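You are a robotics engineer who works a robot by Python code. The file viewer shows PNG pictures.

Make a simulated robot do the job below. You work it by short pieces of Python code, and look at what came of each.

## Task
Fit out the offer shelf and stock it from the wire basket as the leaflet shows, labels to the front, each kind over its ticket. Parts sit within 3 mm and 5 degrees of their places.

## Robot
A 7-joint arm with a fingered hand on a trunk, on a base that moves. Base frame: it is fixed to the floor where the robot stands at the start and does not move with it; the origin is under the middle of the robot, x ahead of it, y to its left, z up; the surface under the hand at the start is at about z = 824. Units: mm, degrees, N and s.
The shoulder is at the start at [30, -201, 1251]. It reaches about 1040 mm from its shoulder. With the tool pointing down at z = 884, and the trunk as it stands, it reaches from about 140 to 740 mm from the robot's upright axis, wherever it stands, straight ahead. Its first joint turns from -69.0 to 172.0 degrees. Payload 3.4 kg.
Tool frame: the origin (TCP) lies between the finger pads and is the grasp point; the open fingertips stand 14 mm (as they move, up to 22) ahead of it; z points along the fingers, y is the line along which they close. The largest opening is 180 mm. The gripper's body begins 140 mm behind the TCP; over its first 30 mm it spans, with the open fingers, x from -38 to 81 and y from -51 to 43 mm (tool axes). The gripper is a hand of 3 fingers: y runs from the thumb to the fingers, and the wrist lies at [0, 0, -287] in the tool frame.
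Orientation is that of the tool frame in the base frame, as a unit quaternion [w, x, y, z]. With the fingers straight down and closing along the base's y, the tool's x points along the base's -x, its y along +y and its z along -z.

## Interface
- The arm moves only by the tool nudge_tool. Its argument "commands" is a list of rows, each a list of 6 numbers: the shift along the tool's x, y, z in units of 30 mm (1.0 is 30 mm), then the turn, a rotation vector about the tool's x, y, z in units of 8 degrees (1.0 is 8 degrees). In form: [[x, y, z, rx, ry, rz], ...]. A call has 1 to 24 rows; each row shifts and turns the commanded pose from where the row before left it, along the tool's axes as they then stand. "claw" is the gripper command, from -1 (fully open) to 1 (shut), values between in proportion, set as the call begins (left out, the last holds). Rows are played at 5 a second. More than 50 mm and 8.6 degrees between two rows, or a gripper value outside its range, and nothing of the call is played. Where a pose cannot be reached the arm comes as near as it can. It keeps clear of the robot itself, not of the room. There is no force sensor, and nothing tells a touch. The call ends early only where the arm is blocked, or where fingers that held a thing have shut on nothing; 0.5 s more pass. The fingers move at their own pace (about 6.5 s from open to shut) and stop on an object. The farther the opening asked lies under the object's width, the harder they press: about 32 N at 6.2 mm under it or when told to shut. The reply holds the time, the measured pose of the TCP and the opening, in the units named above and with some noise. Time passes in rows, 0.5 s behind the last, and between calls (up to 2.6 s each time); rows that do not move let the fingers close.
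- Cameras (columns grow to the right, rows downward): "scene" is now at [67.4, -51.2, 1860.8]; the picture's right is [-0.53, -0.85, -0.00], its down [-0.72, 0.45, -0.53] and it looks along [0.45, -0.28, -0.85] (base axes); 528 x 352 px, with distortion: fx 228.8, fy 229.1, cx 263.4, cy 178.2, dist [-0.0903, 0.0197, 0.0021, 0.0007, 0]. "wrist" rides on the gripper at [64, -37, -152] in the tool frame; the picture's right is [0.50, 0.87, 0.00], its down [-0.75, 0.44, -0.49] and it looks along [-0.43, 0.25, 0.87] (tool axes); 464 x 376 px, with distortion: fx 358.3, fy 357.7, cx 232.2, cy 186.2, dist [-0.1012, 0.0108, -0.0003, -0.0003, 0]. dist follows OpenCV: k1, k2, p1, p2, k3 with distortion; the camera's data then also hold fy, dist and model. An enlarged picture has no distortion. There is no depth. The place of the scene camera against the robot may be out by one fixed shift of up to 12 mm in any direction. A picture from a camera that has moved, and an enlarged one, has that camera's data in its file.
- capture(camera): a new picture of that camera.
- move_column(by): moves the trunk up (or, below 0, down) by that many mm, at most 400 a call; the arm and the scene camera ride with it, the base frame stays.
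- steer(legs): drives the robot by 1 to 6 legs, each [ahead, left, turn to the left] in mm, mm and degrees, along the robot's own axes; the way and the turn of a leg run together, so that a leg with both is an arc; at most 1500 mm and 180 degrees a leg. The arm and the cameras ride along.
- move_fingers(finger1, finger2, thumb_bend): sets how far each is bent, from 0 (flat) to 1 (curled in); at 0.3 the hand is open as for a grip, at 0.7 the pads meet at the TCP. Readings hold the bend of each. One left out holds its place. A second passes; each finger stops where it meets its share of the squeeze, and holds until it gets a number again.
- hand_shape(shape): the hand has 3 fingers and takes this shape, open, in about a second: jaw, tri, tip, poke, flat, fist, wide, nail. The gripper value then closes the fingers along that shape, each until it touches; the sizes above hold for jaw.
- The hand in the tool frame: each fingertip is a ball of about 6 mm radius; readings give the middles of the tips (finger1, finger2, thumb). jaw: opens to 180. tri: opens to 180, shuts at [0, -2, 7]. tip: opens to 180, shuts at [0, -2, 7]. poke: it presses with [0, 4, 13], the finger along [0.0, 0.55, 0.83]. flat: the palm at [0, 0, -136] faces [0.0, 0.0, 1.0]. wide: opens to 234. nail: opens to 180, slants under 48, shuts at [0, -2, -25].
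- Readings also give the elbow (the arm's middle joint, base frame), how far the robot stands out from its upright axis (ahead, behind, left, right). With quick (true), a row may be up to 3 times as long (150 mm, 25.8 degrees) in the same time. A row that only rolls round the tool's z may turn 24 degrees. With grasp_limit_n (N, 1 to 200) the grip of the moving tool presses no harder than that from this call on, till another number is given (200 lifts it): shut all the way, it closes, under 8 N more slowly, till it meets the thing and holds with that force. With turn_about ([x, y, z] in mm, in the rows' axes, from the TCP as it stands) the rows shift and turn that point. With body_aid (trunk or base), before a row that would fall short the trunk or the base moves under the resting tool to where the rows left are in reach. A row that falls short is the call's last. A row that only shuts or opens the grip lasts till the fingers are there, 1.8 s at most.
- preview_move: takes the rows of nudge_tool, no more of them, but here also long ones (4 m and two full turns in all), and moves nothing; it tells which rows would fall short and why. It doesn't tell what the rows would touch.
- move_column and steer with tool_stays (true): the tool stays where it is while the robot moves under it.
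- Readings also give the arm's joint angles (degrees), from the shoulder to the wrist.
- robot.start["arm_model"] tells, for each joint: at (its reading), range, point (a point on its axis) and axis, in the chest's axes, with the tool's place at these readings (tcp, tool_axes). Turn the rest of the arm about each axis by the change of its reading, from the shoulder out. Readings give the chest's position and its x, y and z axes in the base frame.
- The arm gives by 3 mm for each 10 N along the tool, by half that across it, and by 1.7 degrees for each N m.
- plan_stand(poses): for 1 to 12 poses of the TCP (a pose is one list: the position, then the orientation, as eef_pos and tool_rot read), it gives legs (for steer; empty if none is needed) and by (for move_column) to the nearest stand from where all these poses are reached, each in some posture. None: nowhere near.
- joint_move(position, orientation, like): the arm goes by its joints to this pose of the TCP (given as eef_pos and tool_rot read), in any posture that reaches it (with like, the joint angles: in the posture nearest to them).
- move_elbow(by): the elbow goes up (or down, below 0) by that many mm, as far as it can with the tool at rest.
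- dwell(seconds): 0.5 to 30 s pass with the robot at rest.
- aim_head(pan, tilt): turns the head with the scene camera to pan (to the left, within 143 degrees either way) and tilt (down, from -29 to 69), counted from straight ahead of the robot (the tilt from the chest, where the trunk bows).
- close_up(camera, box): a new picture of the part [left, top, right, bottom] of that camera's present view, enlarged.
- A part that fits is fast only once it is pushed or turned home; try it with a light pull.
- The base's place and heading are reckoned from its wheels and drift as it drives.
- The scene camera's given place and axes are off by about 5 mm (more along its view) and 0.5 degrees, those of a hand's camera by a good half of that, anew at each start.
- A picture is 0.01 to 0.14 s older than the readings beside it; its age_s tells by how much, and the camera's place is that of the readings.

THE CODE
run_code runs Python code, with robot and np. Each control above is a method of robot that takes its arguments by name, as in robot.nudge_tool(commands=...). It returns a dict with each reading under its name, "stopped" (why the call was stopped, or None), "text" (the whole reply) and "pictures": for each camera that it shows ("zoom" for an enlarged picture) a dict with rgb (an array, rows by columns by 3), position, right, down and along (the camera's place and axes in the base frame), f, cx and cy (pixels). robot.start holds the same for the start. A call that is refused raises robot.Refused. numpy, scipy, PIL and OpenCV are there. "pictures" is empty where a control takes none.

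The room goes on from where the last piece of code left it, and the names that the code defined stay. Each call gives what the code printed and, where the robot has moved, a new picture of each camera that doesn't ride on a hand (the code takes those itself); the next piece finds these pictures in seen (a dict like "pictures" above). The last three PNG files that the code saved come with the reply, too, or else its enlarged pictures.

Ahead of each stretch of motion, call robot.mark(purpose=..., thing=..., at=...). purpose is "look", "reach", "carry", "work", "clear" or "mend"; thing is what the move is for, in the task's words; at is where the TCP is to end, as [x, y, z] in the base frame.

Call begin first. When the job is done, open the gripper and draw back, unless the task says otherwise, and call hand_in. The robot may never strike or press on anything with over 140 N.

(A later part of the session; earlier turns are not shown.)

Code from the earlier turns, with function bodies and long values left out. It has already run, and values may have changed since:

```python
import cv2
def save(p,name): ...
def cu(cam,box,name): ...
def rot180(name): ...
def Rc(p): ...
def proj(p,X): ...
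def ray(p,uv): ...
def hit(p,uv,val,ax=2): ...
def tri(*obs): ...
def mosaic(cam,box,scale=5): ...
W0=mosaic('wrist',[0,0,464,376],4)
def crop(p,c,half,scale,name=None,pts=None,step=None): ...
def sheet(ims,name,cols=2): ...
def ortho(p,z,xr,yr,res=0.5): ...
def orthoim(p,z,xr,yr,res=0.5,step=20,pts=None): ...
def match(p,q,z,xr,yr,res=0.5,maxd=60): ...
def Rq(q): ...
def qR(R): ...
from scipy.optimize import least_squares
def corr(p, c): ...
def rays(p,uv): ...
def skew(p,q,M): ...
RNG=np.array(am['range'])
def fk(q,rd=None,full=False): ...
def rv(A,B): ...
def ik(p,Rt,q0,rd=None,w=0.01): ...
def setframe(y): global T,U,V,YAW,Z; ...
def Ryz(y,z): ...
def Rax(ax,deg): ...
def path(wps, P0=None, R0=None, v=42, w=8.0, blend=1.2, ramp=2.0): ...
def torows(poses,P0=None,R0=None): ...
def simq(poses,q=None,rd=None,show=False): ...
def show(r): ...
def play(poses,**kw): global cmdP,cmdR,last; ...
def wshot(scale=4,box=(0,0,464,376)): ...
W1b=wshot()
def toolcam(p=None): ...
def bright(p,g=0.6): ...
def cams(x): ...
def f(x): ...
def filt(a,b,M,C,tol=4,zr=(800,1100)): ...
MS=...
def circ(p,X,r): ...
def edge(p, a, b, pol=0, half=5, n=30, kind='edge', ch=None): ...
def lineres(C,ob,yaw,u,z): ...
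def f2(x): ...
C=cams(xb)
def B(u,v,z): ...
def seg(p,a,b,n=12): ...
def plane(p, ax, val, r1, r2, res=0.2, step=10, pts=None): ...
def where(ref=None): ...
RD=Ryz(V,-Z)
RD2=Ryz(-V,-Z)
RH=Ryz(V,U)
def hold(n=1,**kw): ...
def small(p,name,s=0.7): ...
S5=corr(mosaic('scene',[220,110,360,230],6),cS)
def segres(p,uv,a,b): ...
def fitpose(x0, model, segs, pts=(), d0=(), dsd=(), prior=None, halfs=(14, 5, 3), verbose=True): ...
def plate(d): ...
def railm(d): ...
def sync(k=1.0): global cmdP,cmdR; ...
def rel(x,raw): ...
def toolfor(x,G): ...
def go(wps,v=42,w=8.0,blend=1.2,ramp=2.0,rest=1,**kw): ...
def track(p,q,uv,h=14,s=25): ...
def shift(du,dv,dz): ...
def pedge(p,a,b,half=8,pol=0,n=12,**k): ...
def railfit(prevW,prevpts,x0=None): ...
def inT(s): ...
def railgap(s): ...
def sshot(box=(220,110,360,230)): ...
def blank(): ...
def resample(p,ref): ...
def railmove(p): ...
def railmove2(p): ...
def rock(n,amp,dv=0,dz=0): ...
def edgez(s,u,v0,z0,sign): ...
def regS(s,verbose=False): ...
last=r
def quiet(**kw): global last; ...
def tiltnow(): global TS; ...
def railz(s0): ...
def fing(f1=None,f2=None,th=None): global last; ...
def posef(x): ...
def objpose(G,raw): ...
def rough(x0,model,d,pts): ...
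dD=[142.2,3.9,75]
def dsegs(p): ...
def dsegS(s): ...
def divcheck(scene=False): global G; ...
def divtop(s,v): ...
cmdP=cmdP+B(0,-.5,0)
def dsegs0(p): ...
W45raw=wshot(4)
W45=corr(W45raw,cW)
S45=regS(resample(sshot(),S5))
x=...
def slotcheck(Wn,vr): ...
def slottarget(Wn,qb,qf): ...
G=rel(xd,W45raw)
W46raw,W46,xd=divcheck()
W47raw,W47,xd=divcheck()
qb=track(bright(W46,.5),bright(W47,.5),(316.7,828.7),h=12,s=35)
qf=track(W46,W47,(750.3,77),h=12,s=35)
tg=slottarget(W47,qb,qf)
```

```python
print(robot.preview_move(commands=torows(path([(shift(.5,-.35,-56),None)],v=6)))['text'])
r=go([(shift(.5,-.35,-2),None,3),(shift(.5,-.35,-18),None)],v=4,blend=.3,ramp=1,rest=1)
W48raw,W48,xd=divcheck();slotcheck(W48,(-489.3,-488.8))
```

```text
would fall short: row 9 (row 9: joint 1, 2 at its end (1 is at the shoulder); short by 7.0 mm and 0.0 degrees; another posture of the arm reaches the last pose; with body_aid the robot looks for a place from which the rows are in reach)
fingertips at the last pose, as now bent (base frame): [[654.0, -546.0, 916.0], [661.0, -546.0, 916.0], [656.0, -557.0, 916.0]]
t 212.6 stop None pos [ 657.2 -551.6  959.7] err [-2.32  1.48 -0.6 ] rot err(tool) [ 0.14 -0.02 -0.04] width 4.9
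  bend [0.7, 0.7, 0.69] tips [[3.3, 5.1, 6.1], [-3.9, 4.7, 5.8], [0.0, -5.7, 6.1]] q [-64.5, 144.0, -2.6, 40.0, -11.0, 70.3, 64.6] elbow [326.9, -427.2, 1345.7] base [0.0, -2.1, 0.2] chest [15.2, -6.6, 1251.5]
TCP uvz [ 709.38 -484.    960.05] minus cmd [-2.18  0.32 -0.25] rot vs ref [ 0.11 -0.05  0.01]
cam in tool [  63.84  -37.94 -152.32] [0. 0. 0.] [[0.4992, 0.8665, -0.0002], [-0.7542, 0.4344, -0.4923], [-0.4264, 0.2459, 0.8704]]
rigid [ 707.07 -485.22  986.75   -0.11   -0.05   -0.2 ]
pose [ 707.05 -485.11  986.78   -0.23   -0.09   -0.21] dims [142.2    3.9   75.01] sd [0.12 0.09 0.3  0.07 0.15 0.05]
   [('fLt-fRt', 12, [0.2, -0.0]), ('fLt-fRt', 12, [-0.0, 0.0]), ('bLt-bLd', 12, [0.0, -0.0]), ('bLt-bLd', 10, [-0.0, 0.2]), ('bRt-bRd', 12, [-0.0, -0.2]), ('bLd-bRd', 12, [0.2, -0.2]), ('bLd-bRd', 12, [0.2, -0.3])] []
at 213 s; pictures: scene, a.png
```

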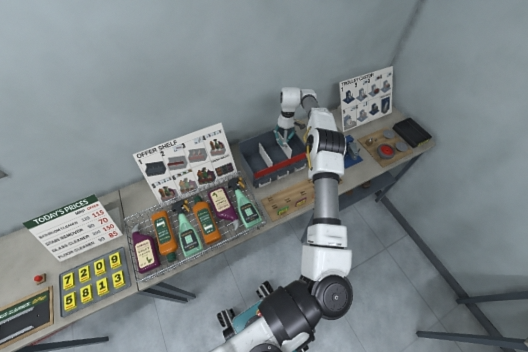

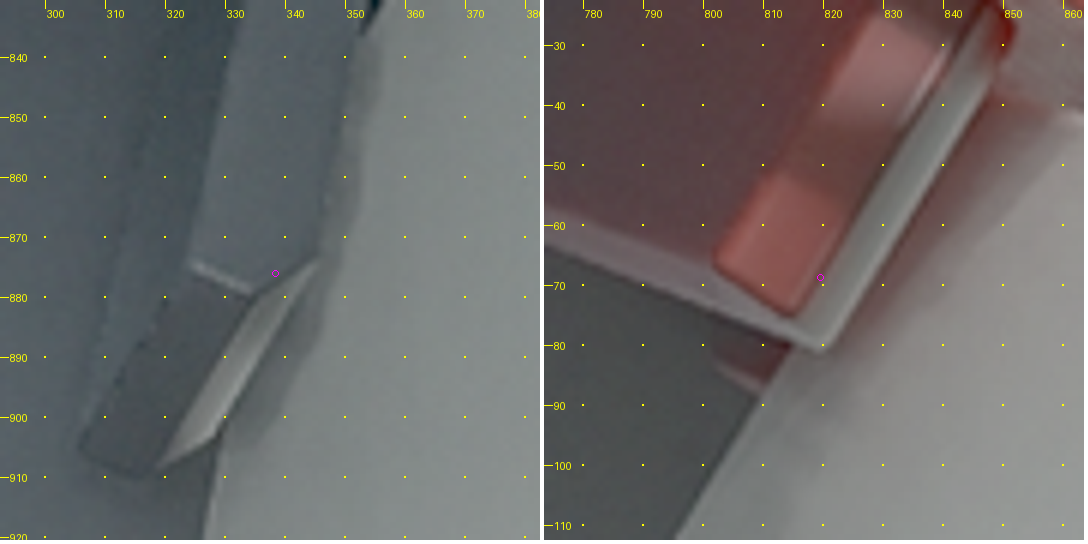

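```python
tg=slottarget(W48,(323.7,874.3),(801,66.5));print(xd[:6])
print(robot.preview_move(commands=torows(path([(shift(0,0,-36),None)],v=4,ramp=0)))['text'])
print(last['text'])
blank()
```

```text
[ 771.64 -491.42  927.2 ] [ 641.74 -490.91  919.  ] target [ 706.69 -485.17   -0.22]
[ 707.05 -485.11  986.78   -0.23   -0.09   -0.21]
would fall short: row 6 (row 6: joint 1, 2 at its end (1 is at the shoulder); short by 5.0 mm and 0.0 degrees; another posture of the arm reaches the last pose; with body_aid the robot looks for a place from which the rows are in reach)
fingertips at the last pose, as now bent (base frame): [[654.0, -546.0, 918.0], [661.0, -546.0, 918.0], [656.0, -557.0, 918.0]]
time_s: 212.6
eef_pos: [657.2, -551.6, 959.7]
tool_rot: [-0.003, 0.046, 0.999, 0.011]
width: 4.9
shape: jaw
bend: [0.7, 0.7, 0.69]
fingertips: [[3.3, 5.1, 6.1], [-3.9, 4.7, 5.8], [0.0, -5.7, 6.1]]
joint angles: [-64.5, 144.0, -2.6, 40.0, -11.0, 70.3, 64.6]
elbow: [326.9, -427.2, 1345.7]
joints allow a turn about the tool's z of: [110.0, -230.0]
trunk travel left (down, up): [-358.0, 185.0]
robot x, y, heading: [0.0, -2.1, 0.2]
stands out: [716.0, 256.0, 239.0, 670.0]
chest position: [15.2, -6.6, 1251.5]
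chest axes: [[0.9994, 0.0002, -0.0357], [0.0, 1.0, 0.0058], [0.0357, -0.0058, 0.9993]]
head pan, tilt: [-32.1, 57.8]
at 213 s; pictures: scene, n.png
```

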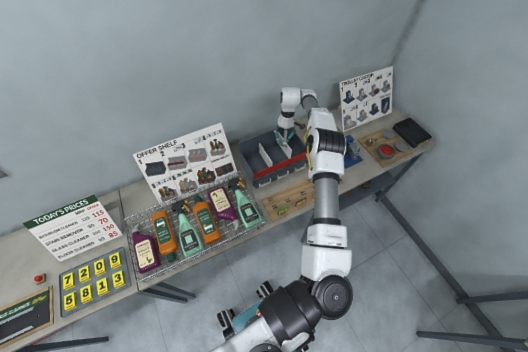

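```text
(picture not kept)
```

```python
robot.mark(purpose='carry',thing='second divider',at=(toolcam()[0]-Z*35).tolist())
r=robot.move_column(by=-35);last=r;cmdP=cmdP-Z*35;show(r);print(r['text'])
where()
S49=regS(resample(sshot(),S5)) if False else sshot()
print(divtop(S49,-377.8),divtop(S49,-483.8))
W49raw,W49,xd=divcheck()
sheet([crop(bright(W49,.6),(650,650),(550,650),.5),crop(S49,(340,300),(240,220),1.4)],'a.png')
```

```text
t 213.8 stop None pos [ 655.7 -552.2  926.5] err [-3.82  0.88  1.2 ] rot err(tool) [-0.2   0.11 -0.04] width 5.0
  bend [0.7, 0.7, 0.69] tips [[3.3, 5.1, 6.1], [-3.9, 4.7, 5.8], [0.0, -5.7, 6.1]] q [-61.2, 144.7, -6.3, 43.3, -8.4, 68.8, 63.6] elbow [331.2, -428.1, 1320.5] base [0.0, -2.1, 0.2] chest [19.9, -5.4, 1216.1]
time_s: 213.8
eef_pos: [655.7, -552.2, 926.5]
tool_rot: [-0.004, 0.046, 0.999, 0.014]
width: 5.0
shape: jaw
bend: [0.7, 0.7, 0.69]
fingertips: [[3.3, 5.1, 6.1], [-3.9, 4.7, 5.8], [0.0, -5.7, 6.1]]
joint angles: [-61.2, 144.7, -6.3, 43.3, -8.4, 68.8, 63.6]
elbow: [331.2, -428.1, 1320.5]
trunk travel left (down, up): [-323.0, 220.0]
robot x, y, heading: [0.0, -2.1, 0.2]
stands out: [715.0, 256.0, 239.0, 670.0]
chest position: [19.9, -5.4, 1216.1]
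chest axes: [[0.9984, 0.0003, -0.0573], [0.0, 1.0, 0.0058], [0.0573, -0.0058, 0.9983]]
head pan, tilt: [-32.1, 57.8]
TCP uvz [ 707.17 -484.01  925.47] minus cmd [-4.38  0.31  0.17] rot vs ref [-0.11  0.17  0.04]
[[ 658.81 -379.8   952.33]
 [ 761.59 -379.8   953.56]
 [ 674.71 -375.8   878.42]] [[ 658.31 -485.8   953.22]
 [ 761.69 -485.8   953.45]
 [ 674.16 -481.8   879.54]]
TCP uvz [ 707.17 -484.01  925.47] minus cmd [-4.38  0.31  0.17] rot vs ref [-0.11  0.17  0.04]
cam in tool [  64.39  -36.9  -151.08] [0. 0. 0.] [[0.4987, 0.8667, 0.0008], [-0.7551, 0.4351, -0.4903], [-0.4253, 0.244, 0.8716]]
rigid [ 704.96 -485.33  952.17    0.11    0.17   -0.22]
pose [ 704.87 -485.12  952.38   -0.22   -0.05   -0.28] dims [142.2    3.88  74.7 ] sd [0.14 0.11 0.34 0.1  0.2  0.07]
   [('fLt-fRt', 12, [-0.1, -0.1]), ('fLt-fRt', 12, [-0.0, 0.0]), ('bLt-bLd', 12, [0.5, 0.5]), ('bLt-bLd', 8, [-1.8, -1.9]), ('bRt-bRd', 9, [-0.2, 1.3]), ('bLd-bRd', 12, [0.2, 0.1]), ('bLd-bRd', 12, [0.2, 0.2])] []
at 214 s; pictures: scene, a.png
```

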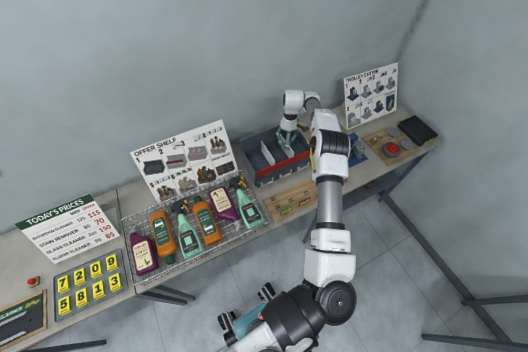

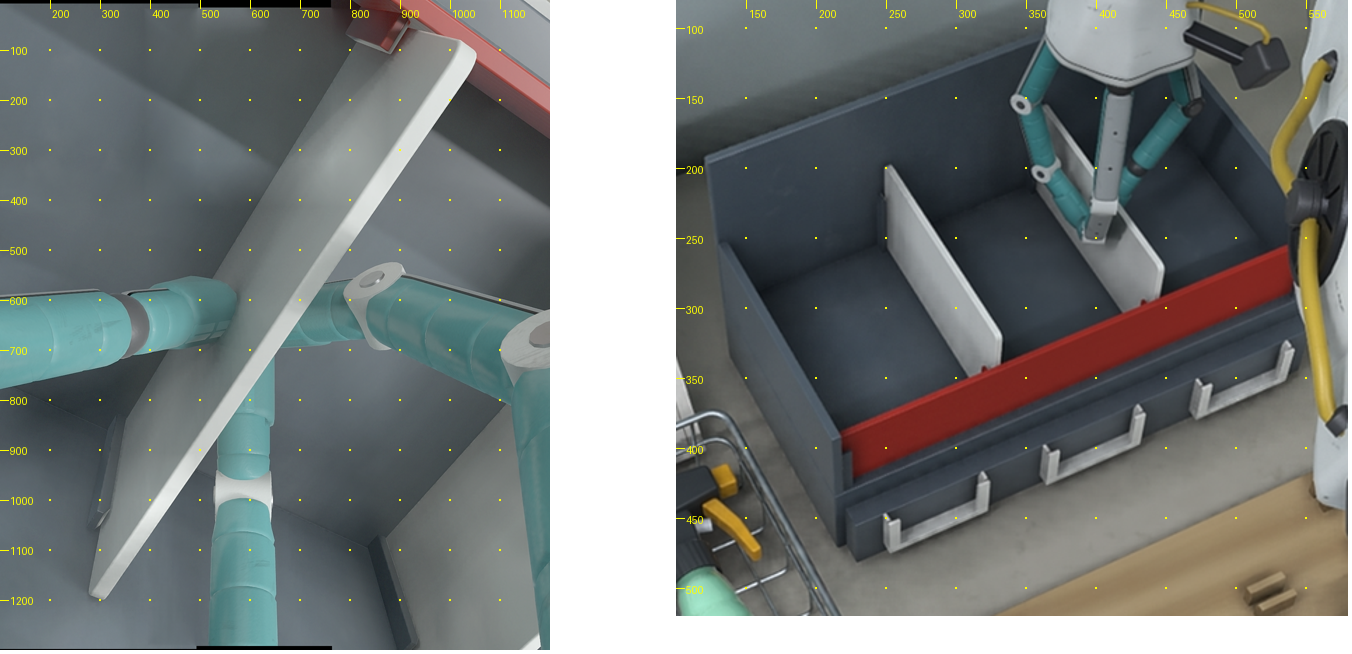

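```python
Mx=MS[1][2];X=np.array([tri((C['W0'],m[:2]),(C['W1'],m[2:]))[0]@T for m in Mx]);Mx=MS[0][2];X2=np.array([tri((C['S0'],m[:2]),(C['W0'],m[2:]))[0]@T for m in Mx])
for n,vc in(('G2',-182),('P2',-88),('O2',8),('G1',105),('O1',205),('P1',297)):
    for XX in(X,X2):
        k=(np.abs(XX[:,1]-vc)<15)&(XX[:,2]>860)&(XX[:,2]<890)&(XX[:,0]<700)
        if k.sum()>2: print(n,k.sum(),np.median(XX[k,2]).round(1),np.polyfit(XX[k,0]-560,XX[k,2],1))
k=(X[:,2]<840)&(X[:,1]>-230)&(X[:,0]<700)&(X[:,0]>420);print('wires',np.percentile(X[k,2],[10,25,50,75,90]))
XX=np.r_[X,X2];k=(XX[:,0]>735)&(XX[:,2]>860)&(XX[:,1]>-230);pf=np.polyfit(XX[k,2],XX[k,0],1);print('leaflet plane u=',pf)
for q in((167,290),(720,101)):
    o_,d_=ray(inT(C['S0']),q);t=(pf[0]*o_[2]+pf[1]-o_[0])/(d_[0]-pf[0]*d_[2]);print('leaflet top',o_+t*d_)
print('wall at table',hit(C['S0'],(150,478),824)@T)
sheet([plane(C['S0'],2,852,(400,740),(-270,390),0.36,20),plane(C['W0'],2,852,(400,740),(-270,390),0.36,20)],'a.png',1)
crop(W0,(830,1175),(135,120),6,'b.png')
```

```text
G2 47 870.5 [  0.   870.55]
G2 14 871.1 [  0.   871.66]
P2 78 872.1 [  0.01 871.62]
P2 37 871.8 [ -0.01 872.05]
O2 44 869.0 [  0.01 869.64]
O2 32 868.6 [ -0.01 867.96]
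G1 7 870.1 [ -0.01 869.57]
G1 9 870.5 [  0.   871.96]
O1 37 868.6 [  0.  868.4]
wires [817.45 817.52 820.52 822.28 832.4 ]
leaflet plane u= [  0.51 307.99]
leaflet top [ 861.15  192.29 1091.29]
leaflet top [ 861.31 -222.17 1091.62]
wall at table [931.74 322.73 824.  ]
at 214 s; pictures: a.png, b.png
```

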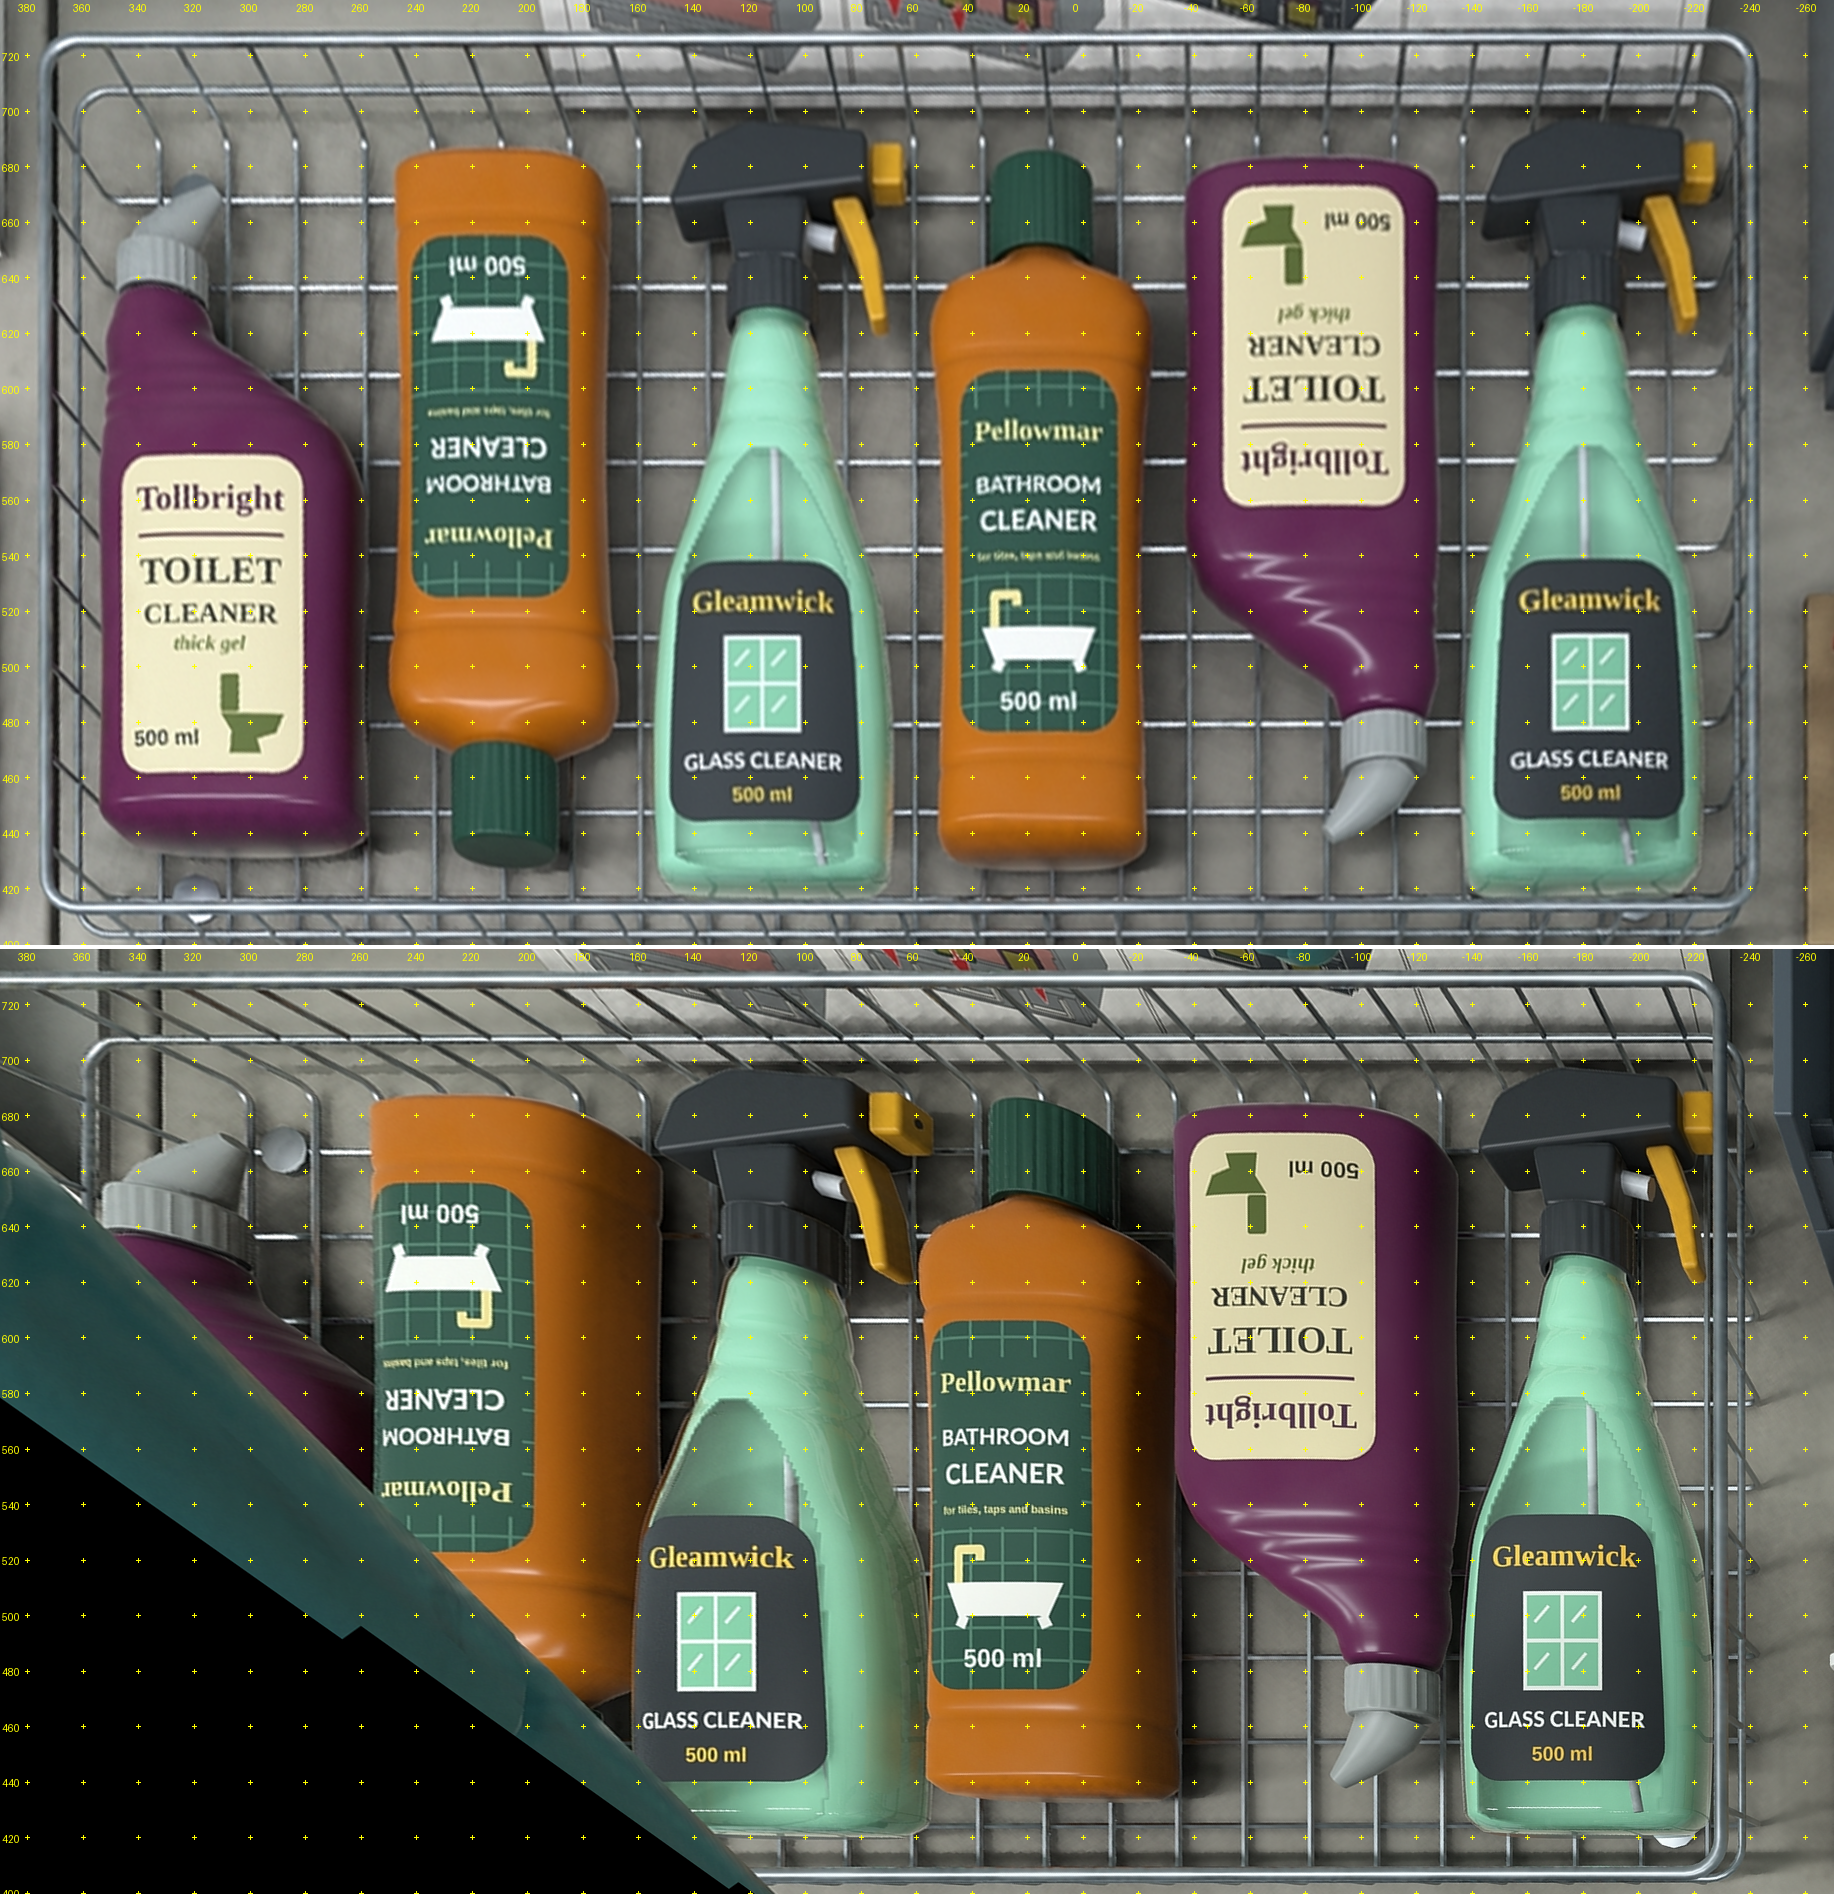

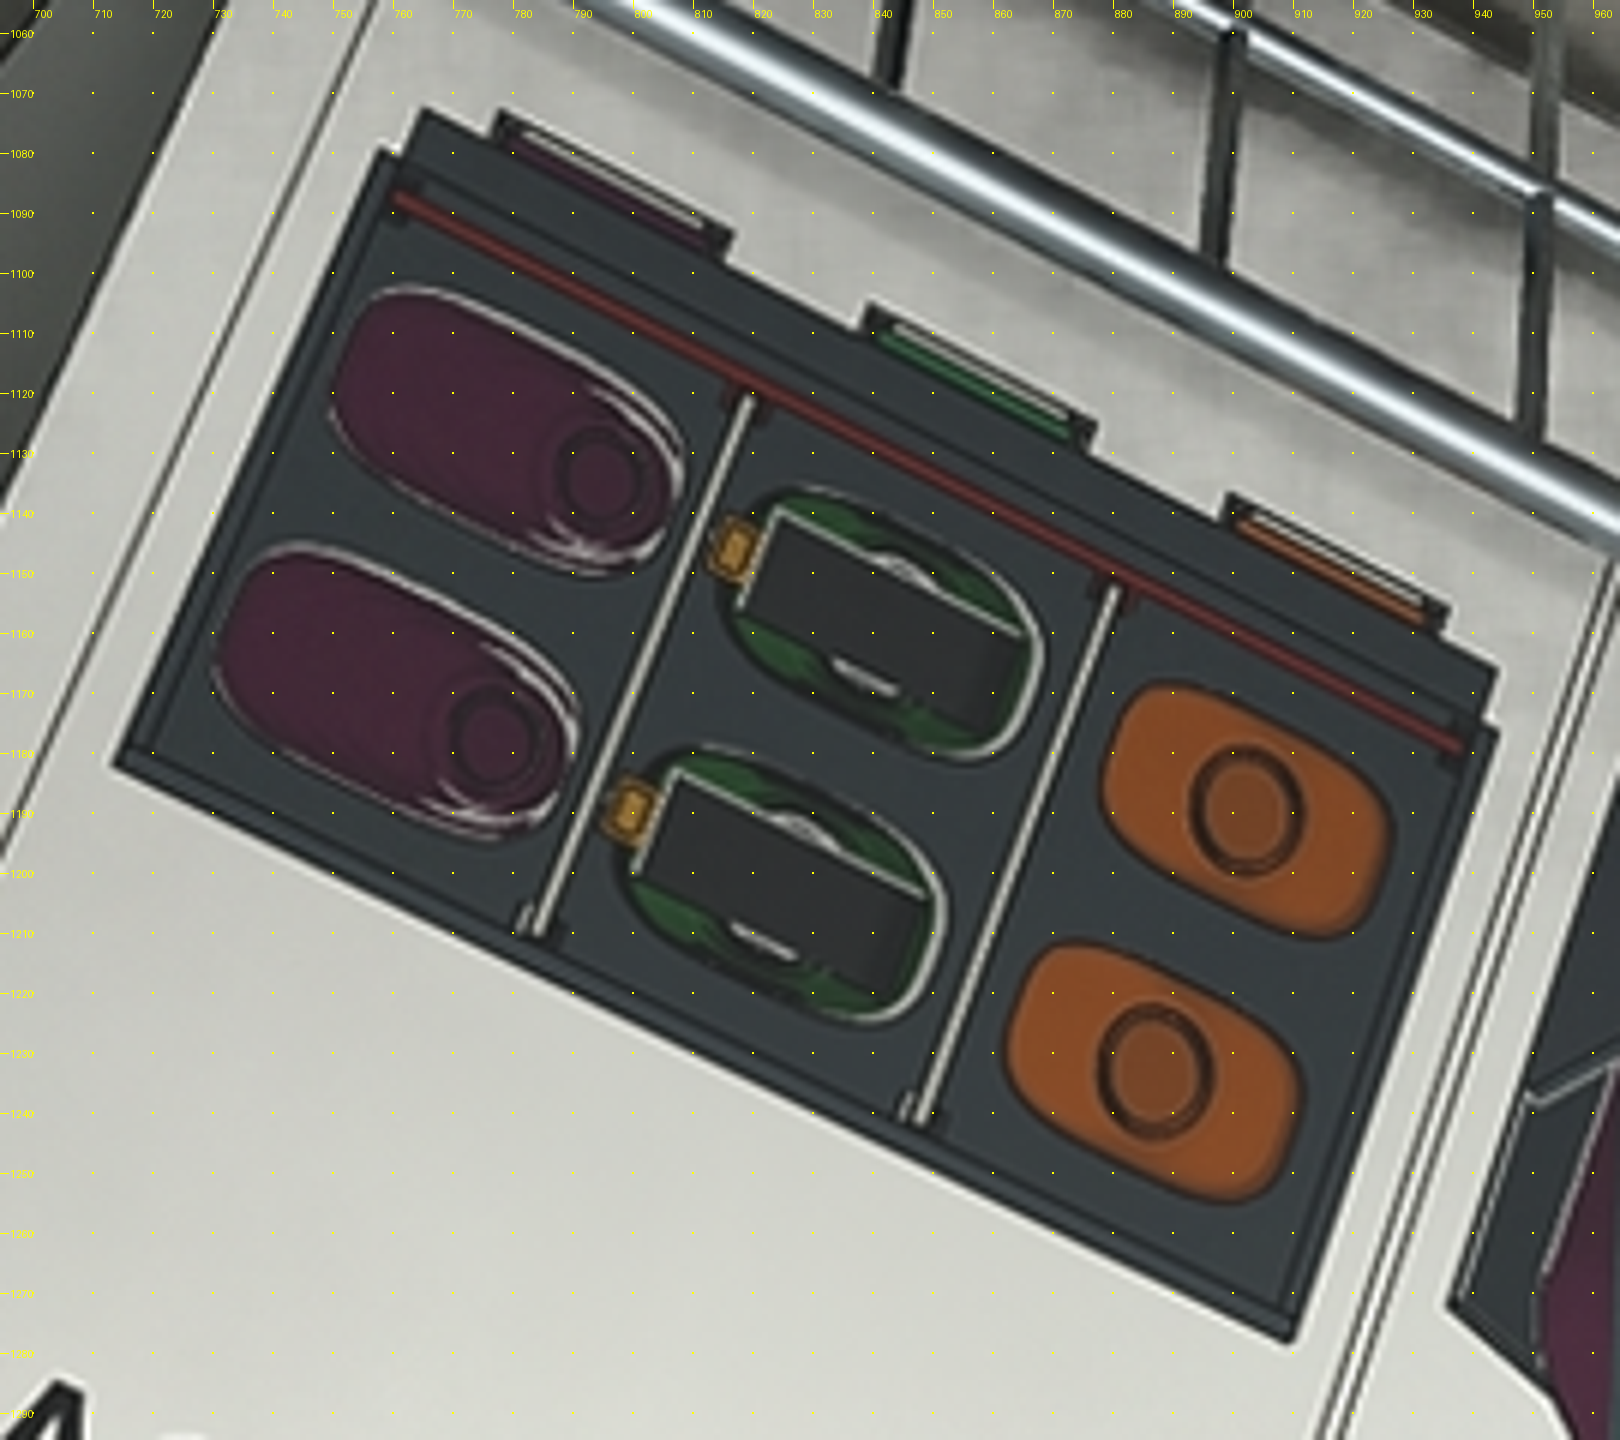

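View /workdir/runs/start0/a.png

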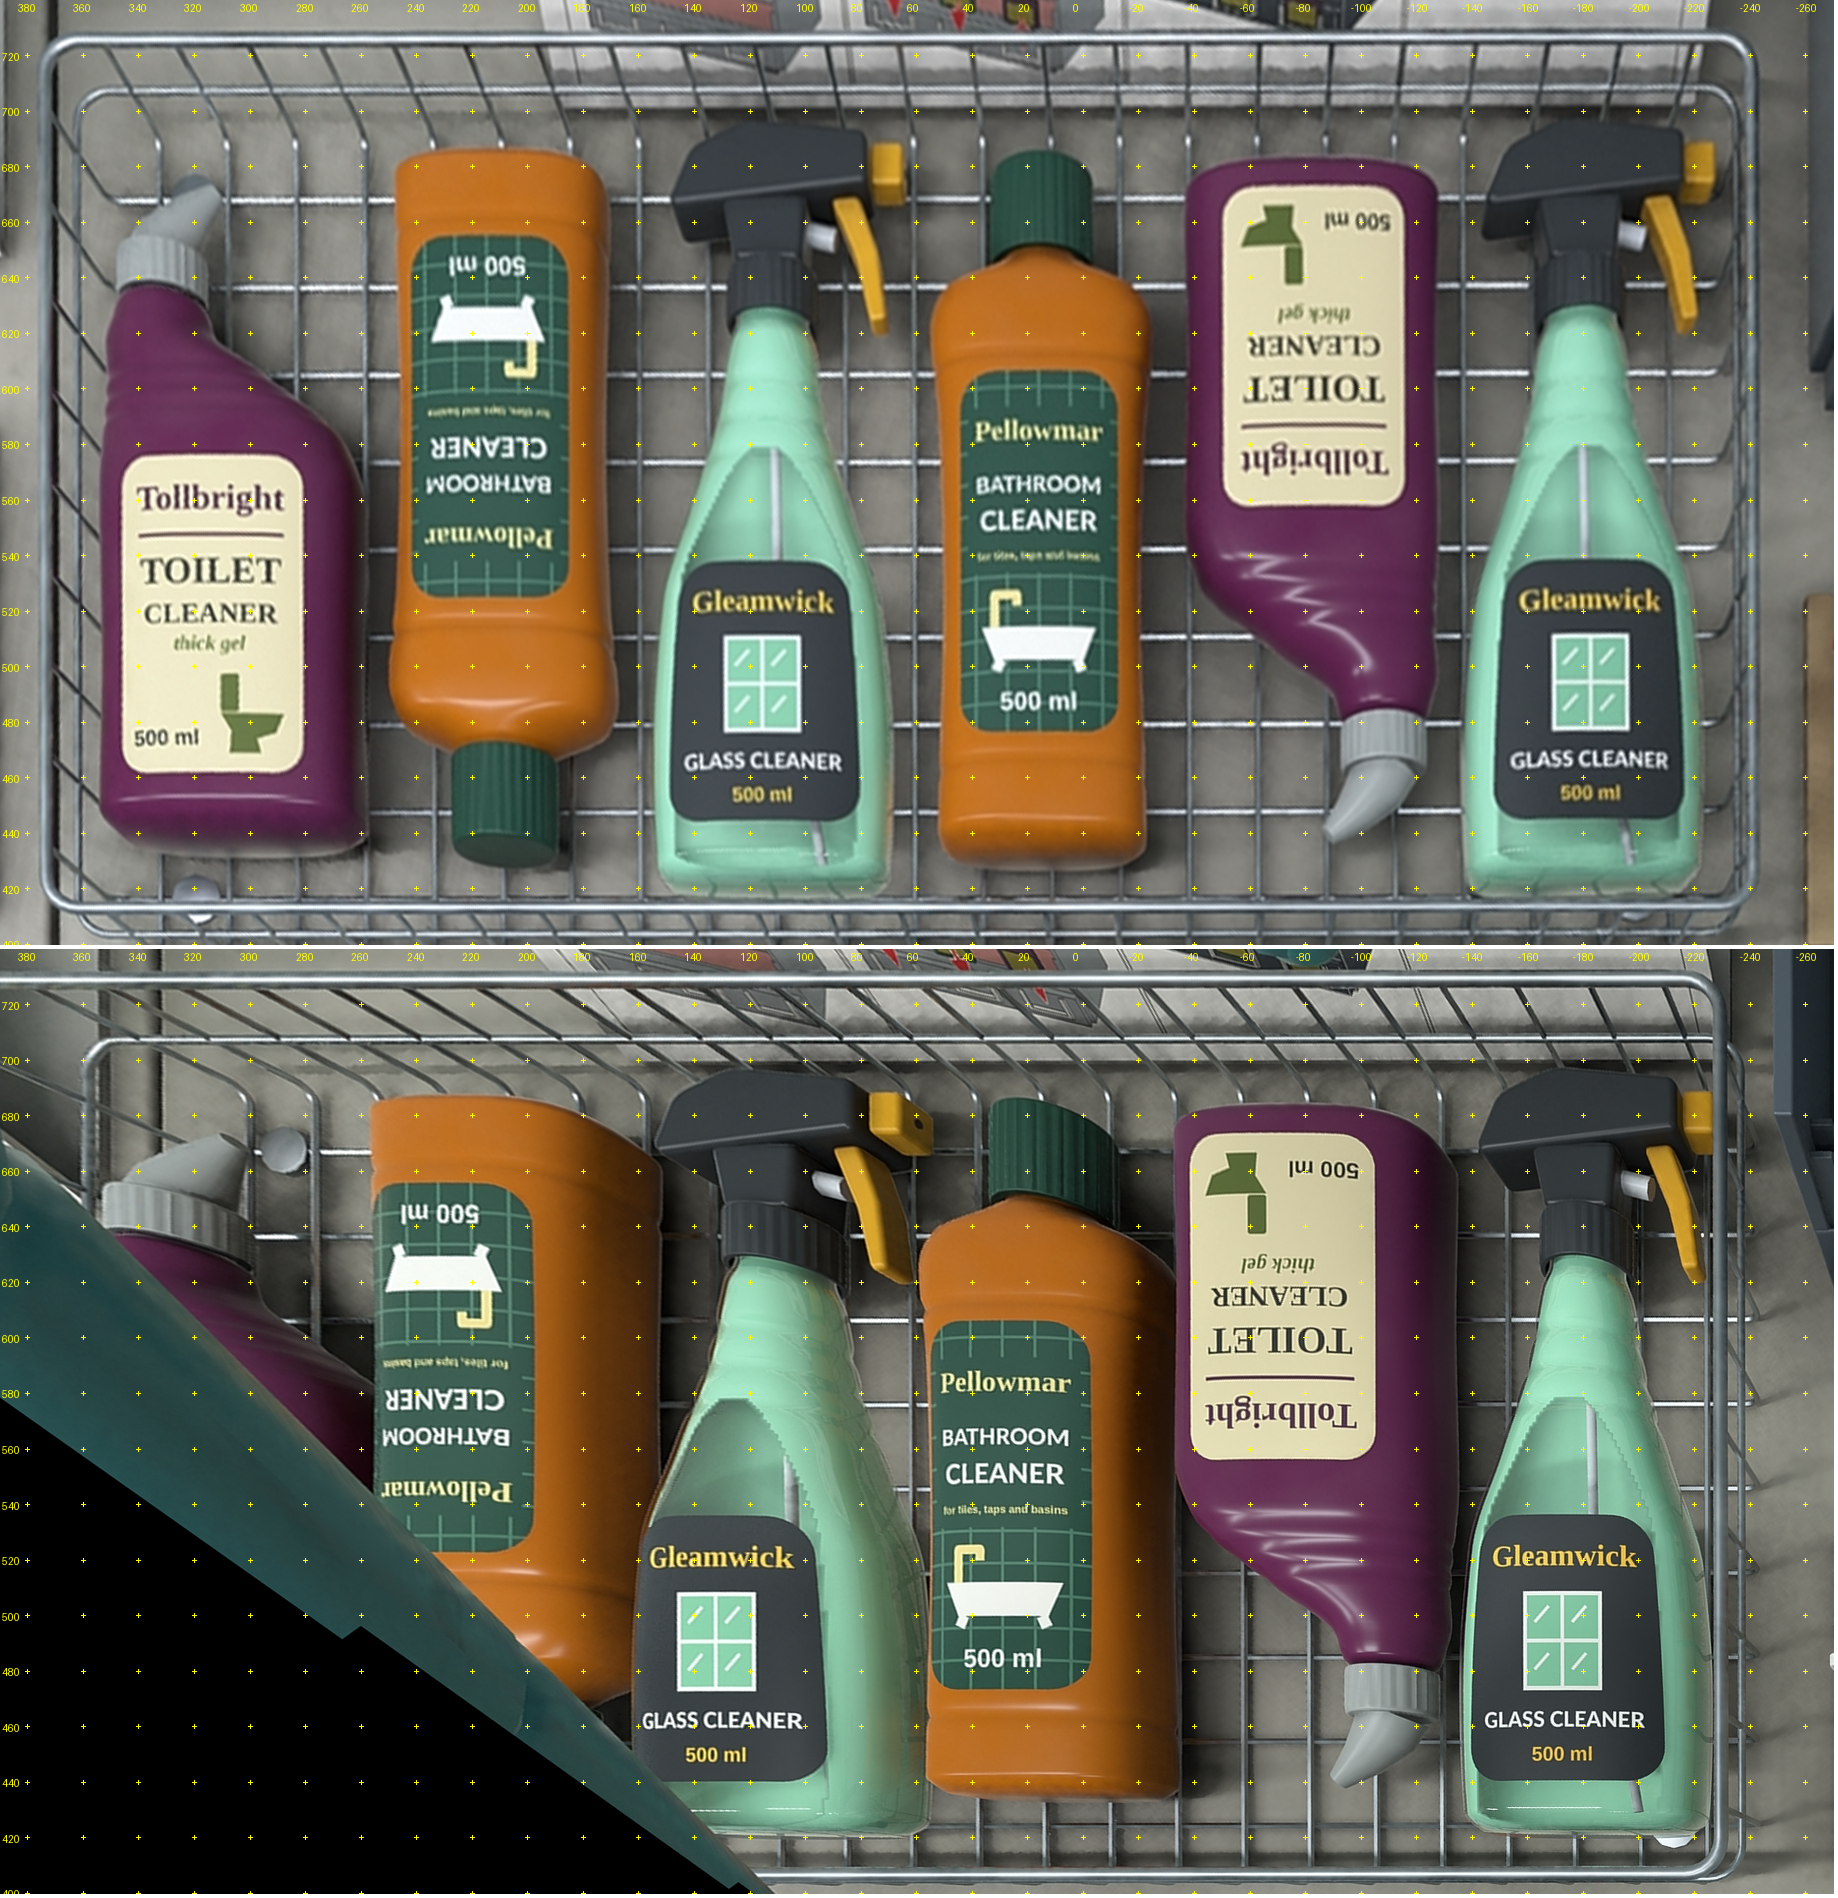

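```python
src=np.array([(748,400),(538,935),(1115,590),(920,1123),(393,197),(1461,748),(113,766),(1292,1342)],float)
dst=np.array([(634.7,-483.6),(777,-483.6),(634.7,-377.6),(777,-377.6),(631.8,-586.4),(631.8,-274.6),(783,-593),(783,-268)])
H_,_=cv2.findHomography(src,dst,0);ap=lambda q:cv2.perspectiveTransform(np.array([q],float),H_)[0]
print(np.abs(ap(src)-dst).max(),ap([(1247,811),(1155,1072),(880,622),(780,884),(507,430),(395,690)]))
print('orange extent',ap([(1100,760),(1392,860),(1290,705),(1205,918)]),'purple',ap([(333,365),(685,495),(545,328),(470,535)]))
p_,R_=toolcam(W1b);d=R_@np.array([-.866,.5,0]);nn=np.cross(d,Z)
for uv in[(415,390.7),(386,384),(376,346)]:
    o_,dd=ray(C['S1'],uv);off=0 if uv[0]>400 else 7.5*np.sign((o_-p_)@nn);X=o_+dd*((p_+off*nn-o_)@nn)/(dd@nn);print('r=27',(X-p_)@d,-(X-p_)[2])
p_,R_=toolcam(W0);d=R_@np.array([-.866,.5,0]);nn=np.cross(d,Z)
for uv in[(951.5,376),(954,351),(978,313)]:
    o_,dd=ray(C['S0'],uv);off=0 if uv[1]>370 else 7.5*np.sign((o_-p_)@nn);X=o_+dd*((p_+off*nn-o_)@nn)/(dd@nn);print('r=96',(X-p_)@d,-(X-p_)[2])
print('rim',tri((C['S0'],(829,398)),(C['W0'],(753,1012)))[0]@T,tri((C['S0'],(112,690)),(C['W0'],(1800,1572)))[0]@T)
def rdbase(du,dv):
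    rd=dict(last);rd['chest position']=np.array(last['chest position'])+B(du,dv,0);return rd
def bestik(p,r,rd,q0,w=0.02):
    q=np.array(q0,float)
    def f(q):
        a,b=fk(q,rd);m=np.minimum(q-RNG[:,0],RNG[:,1]-q);return np.r_[a-p,5*rv(b,r),w*(q-q0),0.05*np.maximum(0,25-m)]
    o=least_squares(f,np.clip(q,RNG[:,0]+1,RNG[:,1]-1),bounds=(RNG[:,0],RNG[:,1]));return o.x,np.linalg.norm(o.fun[:6])
for base in((0,0),(80,100)):
    rd=rdbase(*base);print('base',base)
    for n,p,r,q0 in[('P2',B(545,-115,855),RD2,[80,40,-100,80,-90,80,-60]),('G2',B(570,-178,855),RD,[80,40,-100,80,-90,80,110]),('O2',B(572,26,855),RD,[80,40,-100,80,-90,80,110]),('O1',B(545,195,855),RD2,[80,20,-100,80,-90,80,-60]),('P1',B(570,335,855),RD,[80,0,-100,80,-90,80,110]),
      ('Pback',B(734,-508,1010),RH,[30,60,-60,90,-30,-50,50]),('Pback+',B(734,-508,1010),RH,[30,60,-60,90,-160,50,160]),('Pfront',B(600,-508,1010),RH,[30,60,-60,90,-30,-50,50]),('Ofront',B(600,-310,1010),RH,[30,60,-60,90,-30,-50,50]),('Oback',B(734,-310,1110),RH,[30,60,-60,90,-30,-50,50])]:
        q,e=bestik(p,r,rd,q0);print(n,np.round(q),round(e,1),fk(q,rd,True)[2][3].round())
```

```text
1.1854228648023764 [[ 670.91 -324.31]
 [ 739.87 -324.8 ]
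 [ 670.49 -431.77]
 [ 739.46 -431.84]
 [ 670.1  -537.53]
 [ 738.85 -538.27]]
orange extent [[ 676.35 -365.57]
 [ 665.16 -283.08]
 [ 641.37 -322.67]
 [ 700.02 -325.59]] purple [[ 675.32 -583.32]
 [ 664.33 -489.99]
 [ 642.98 -538.6 ]
 [ 697.32 -535.96]]
r=27 26.649377090203757 5.963690777094598
r=27 53.29133870440568 -24.784455210658734
r=27 63.97872652780842 -73.36814230044592
r=96 97.44660095739569 7.182485835744728
r=96 91.23311937580984 -32.66725774904762
r=96 75.32322087305548 -79.57107421115188
rim [ 716.97 -230.06  862.07] [697.7  355.25 887.12]
base (0, 0)
P2 [ 89.  46. -96.  95. -93.  82. -35.] 0.0 [ 325. -456. 1193.]
G2 [ 89.  52. -95.  91. -93.  82. 135.] 0.0 [ 299. -483. 1195.]
O2 [ 89.  26. -95.  80. -92.  83. 151.] 0.0 [ 397. -339. 1188.]
O1 [ 89.   3. -96.  64. -91.  83. -23.] 0.0 [ 422. -186. 1187.]
P1 [ 85. -23. -86.  24. -99.  85. 143.] 11.0 [ 376.  -20. 1171.]
Pback [ 33.  86. -60.  86. -81. -30.  81.] 0.0 [  79. -581. 1176.]
Pback+ [  -8.   64.   14.   91. -147.    2.  122.] 0.0 [  36. -548. 1049.]
Pfront [ 23. 104. -70. 105. -77. -51.  83.] 0.0 [  27. -581. 1277.]
Ofront [ 23.  86. -66. 126. -55. -61.  39.] 0.0 [  69. -581. 1168.]
Oback [ 42.  76. -59. 116. -31. -46.  17.] 0.0 [ 125. -567. 1133.]
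base (80, 100)
P2 [ 88.  66. -95. 112. -96.  82. -38.] 0.0 [ 313. -446. 1197.]
G2 [ 88.  71. -95. 106. -94.  81. 130.] 0.0 [ 281. -462. 1199.]
O2 [ 87.  44. -93. 104. -96.  84. 156.] 0.0 [ 424. -353. 1184.]
O1 [ 89.  20. -96.  94. -94.  83. -10.] 0.0 [ 499. -209. 1186.]
P1 [ 88.  -1. -94.  68. -94.  85. 165.] 0.0 [ 509.  -67. 1177.]
Pback [ 19.  99. -58.  83. -93. -42. 106.] 0.0 [ 135. -493. 1249.]
Pback+ [ 42.  97. -77.  83. -98. -38. 106.] 0.0 [ 122. -494. 1234.]
Pfront [ 15. 112. -77.  96. -86. -65. 104.] 0.0 [ 112. -477. 1329.]
Ofront [ 21. 106. -79. 125. -71. -66.  66.] 0.0 [ 110. -487. 1287.]
Oback [ 34. 100. -62. 119. -51. -42.  52.] 0.0 [ 119. -492. 1259.]
at 214 s; pictures: none, as the robot has not moved
```

```python
def lineU(obs):
    A=[];b=[]
    for p,uv in obs:
        o_,d_=ray(inT(p),uv);n=np.array([d_[2],-d_[1]]);n/=np.linalg.norm(n);A.append(n);b.append(n@o_[1:])
    s=np.linalg.lstsq(np.array(A),np.array(b),rcond=None)[0];return s,np.array(A)@s-b
print('right rim',lineU([(C['W1'],(800,995)),(C['W2'],(600,1222)),(C['W0'],proj(C['W0'],B(560,-229.5,852))[0]),(C['S0'],proj(C['S0'],B(560,-240.5,852))[0])]))
print('floor wire',lineU([(C['W0'],proj(C['W0'],B(480,-71.5,852))[0]),(C['S0'],proj(C['S0'],B(480,-62.5,852))[0])]))
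print('left rim',[hit(C['S0'],proj(C['S0'],B(560,373.5,852))[0],z)@T for z in(865,870,875)])
print('front rim',[hit(C['S0'],proj(C['S0'],B(413.5,0,852))[0],z)@T for z in(865,870,875)],'back',hit(C['S0'],proj(C['S0'],B(726,0,852))[0],870)@T)
print('O2 cap',tri((C['S0'],proj(C['S0'],B(665,15,852))[0]),(C['W0'],proj(C['W0'],B(665,10.5,852))[0]))[0]@T,'nozzle P2',tri((C['S0'],(808,750)),(C['W0'],(1505,667)),(C['W1'],(1297,1222)))[0]@T)
S50=sshot((110,160,290,290))
plane(S50,2,848,(420,700),(-250,70),0.3,20).save('a.png')
```

```text
right rim (array([-235.76,  877.5 ]), array([ 0.22,  0.12, -0.58,  0.31]))
floor wire (array([-62.79, 837.84]), array([-0.,  0.]))
left rim [array([553.61, 368.11, 865.  ]), array([551.15, 366.04, 870.  ]), array([548.7 , 363.97, 875.  ])]
front rim [array([409.01,  -0.54, 865.  ]), array([407.29,  -0.75, 870.  ]), array([405.56,  -0.96, 875.  ])] back [714.17  -0.75 870.  ]
O2 cap [668.78  15.35 845.86] nozzle P2 [440.26 -90.65 849.66]
at 214 s; pictures: a.png
```

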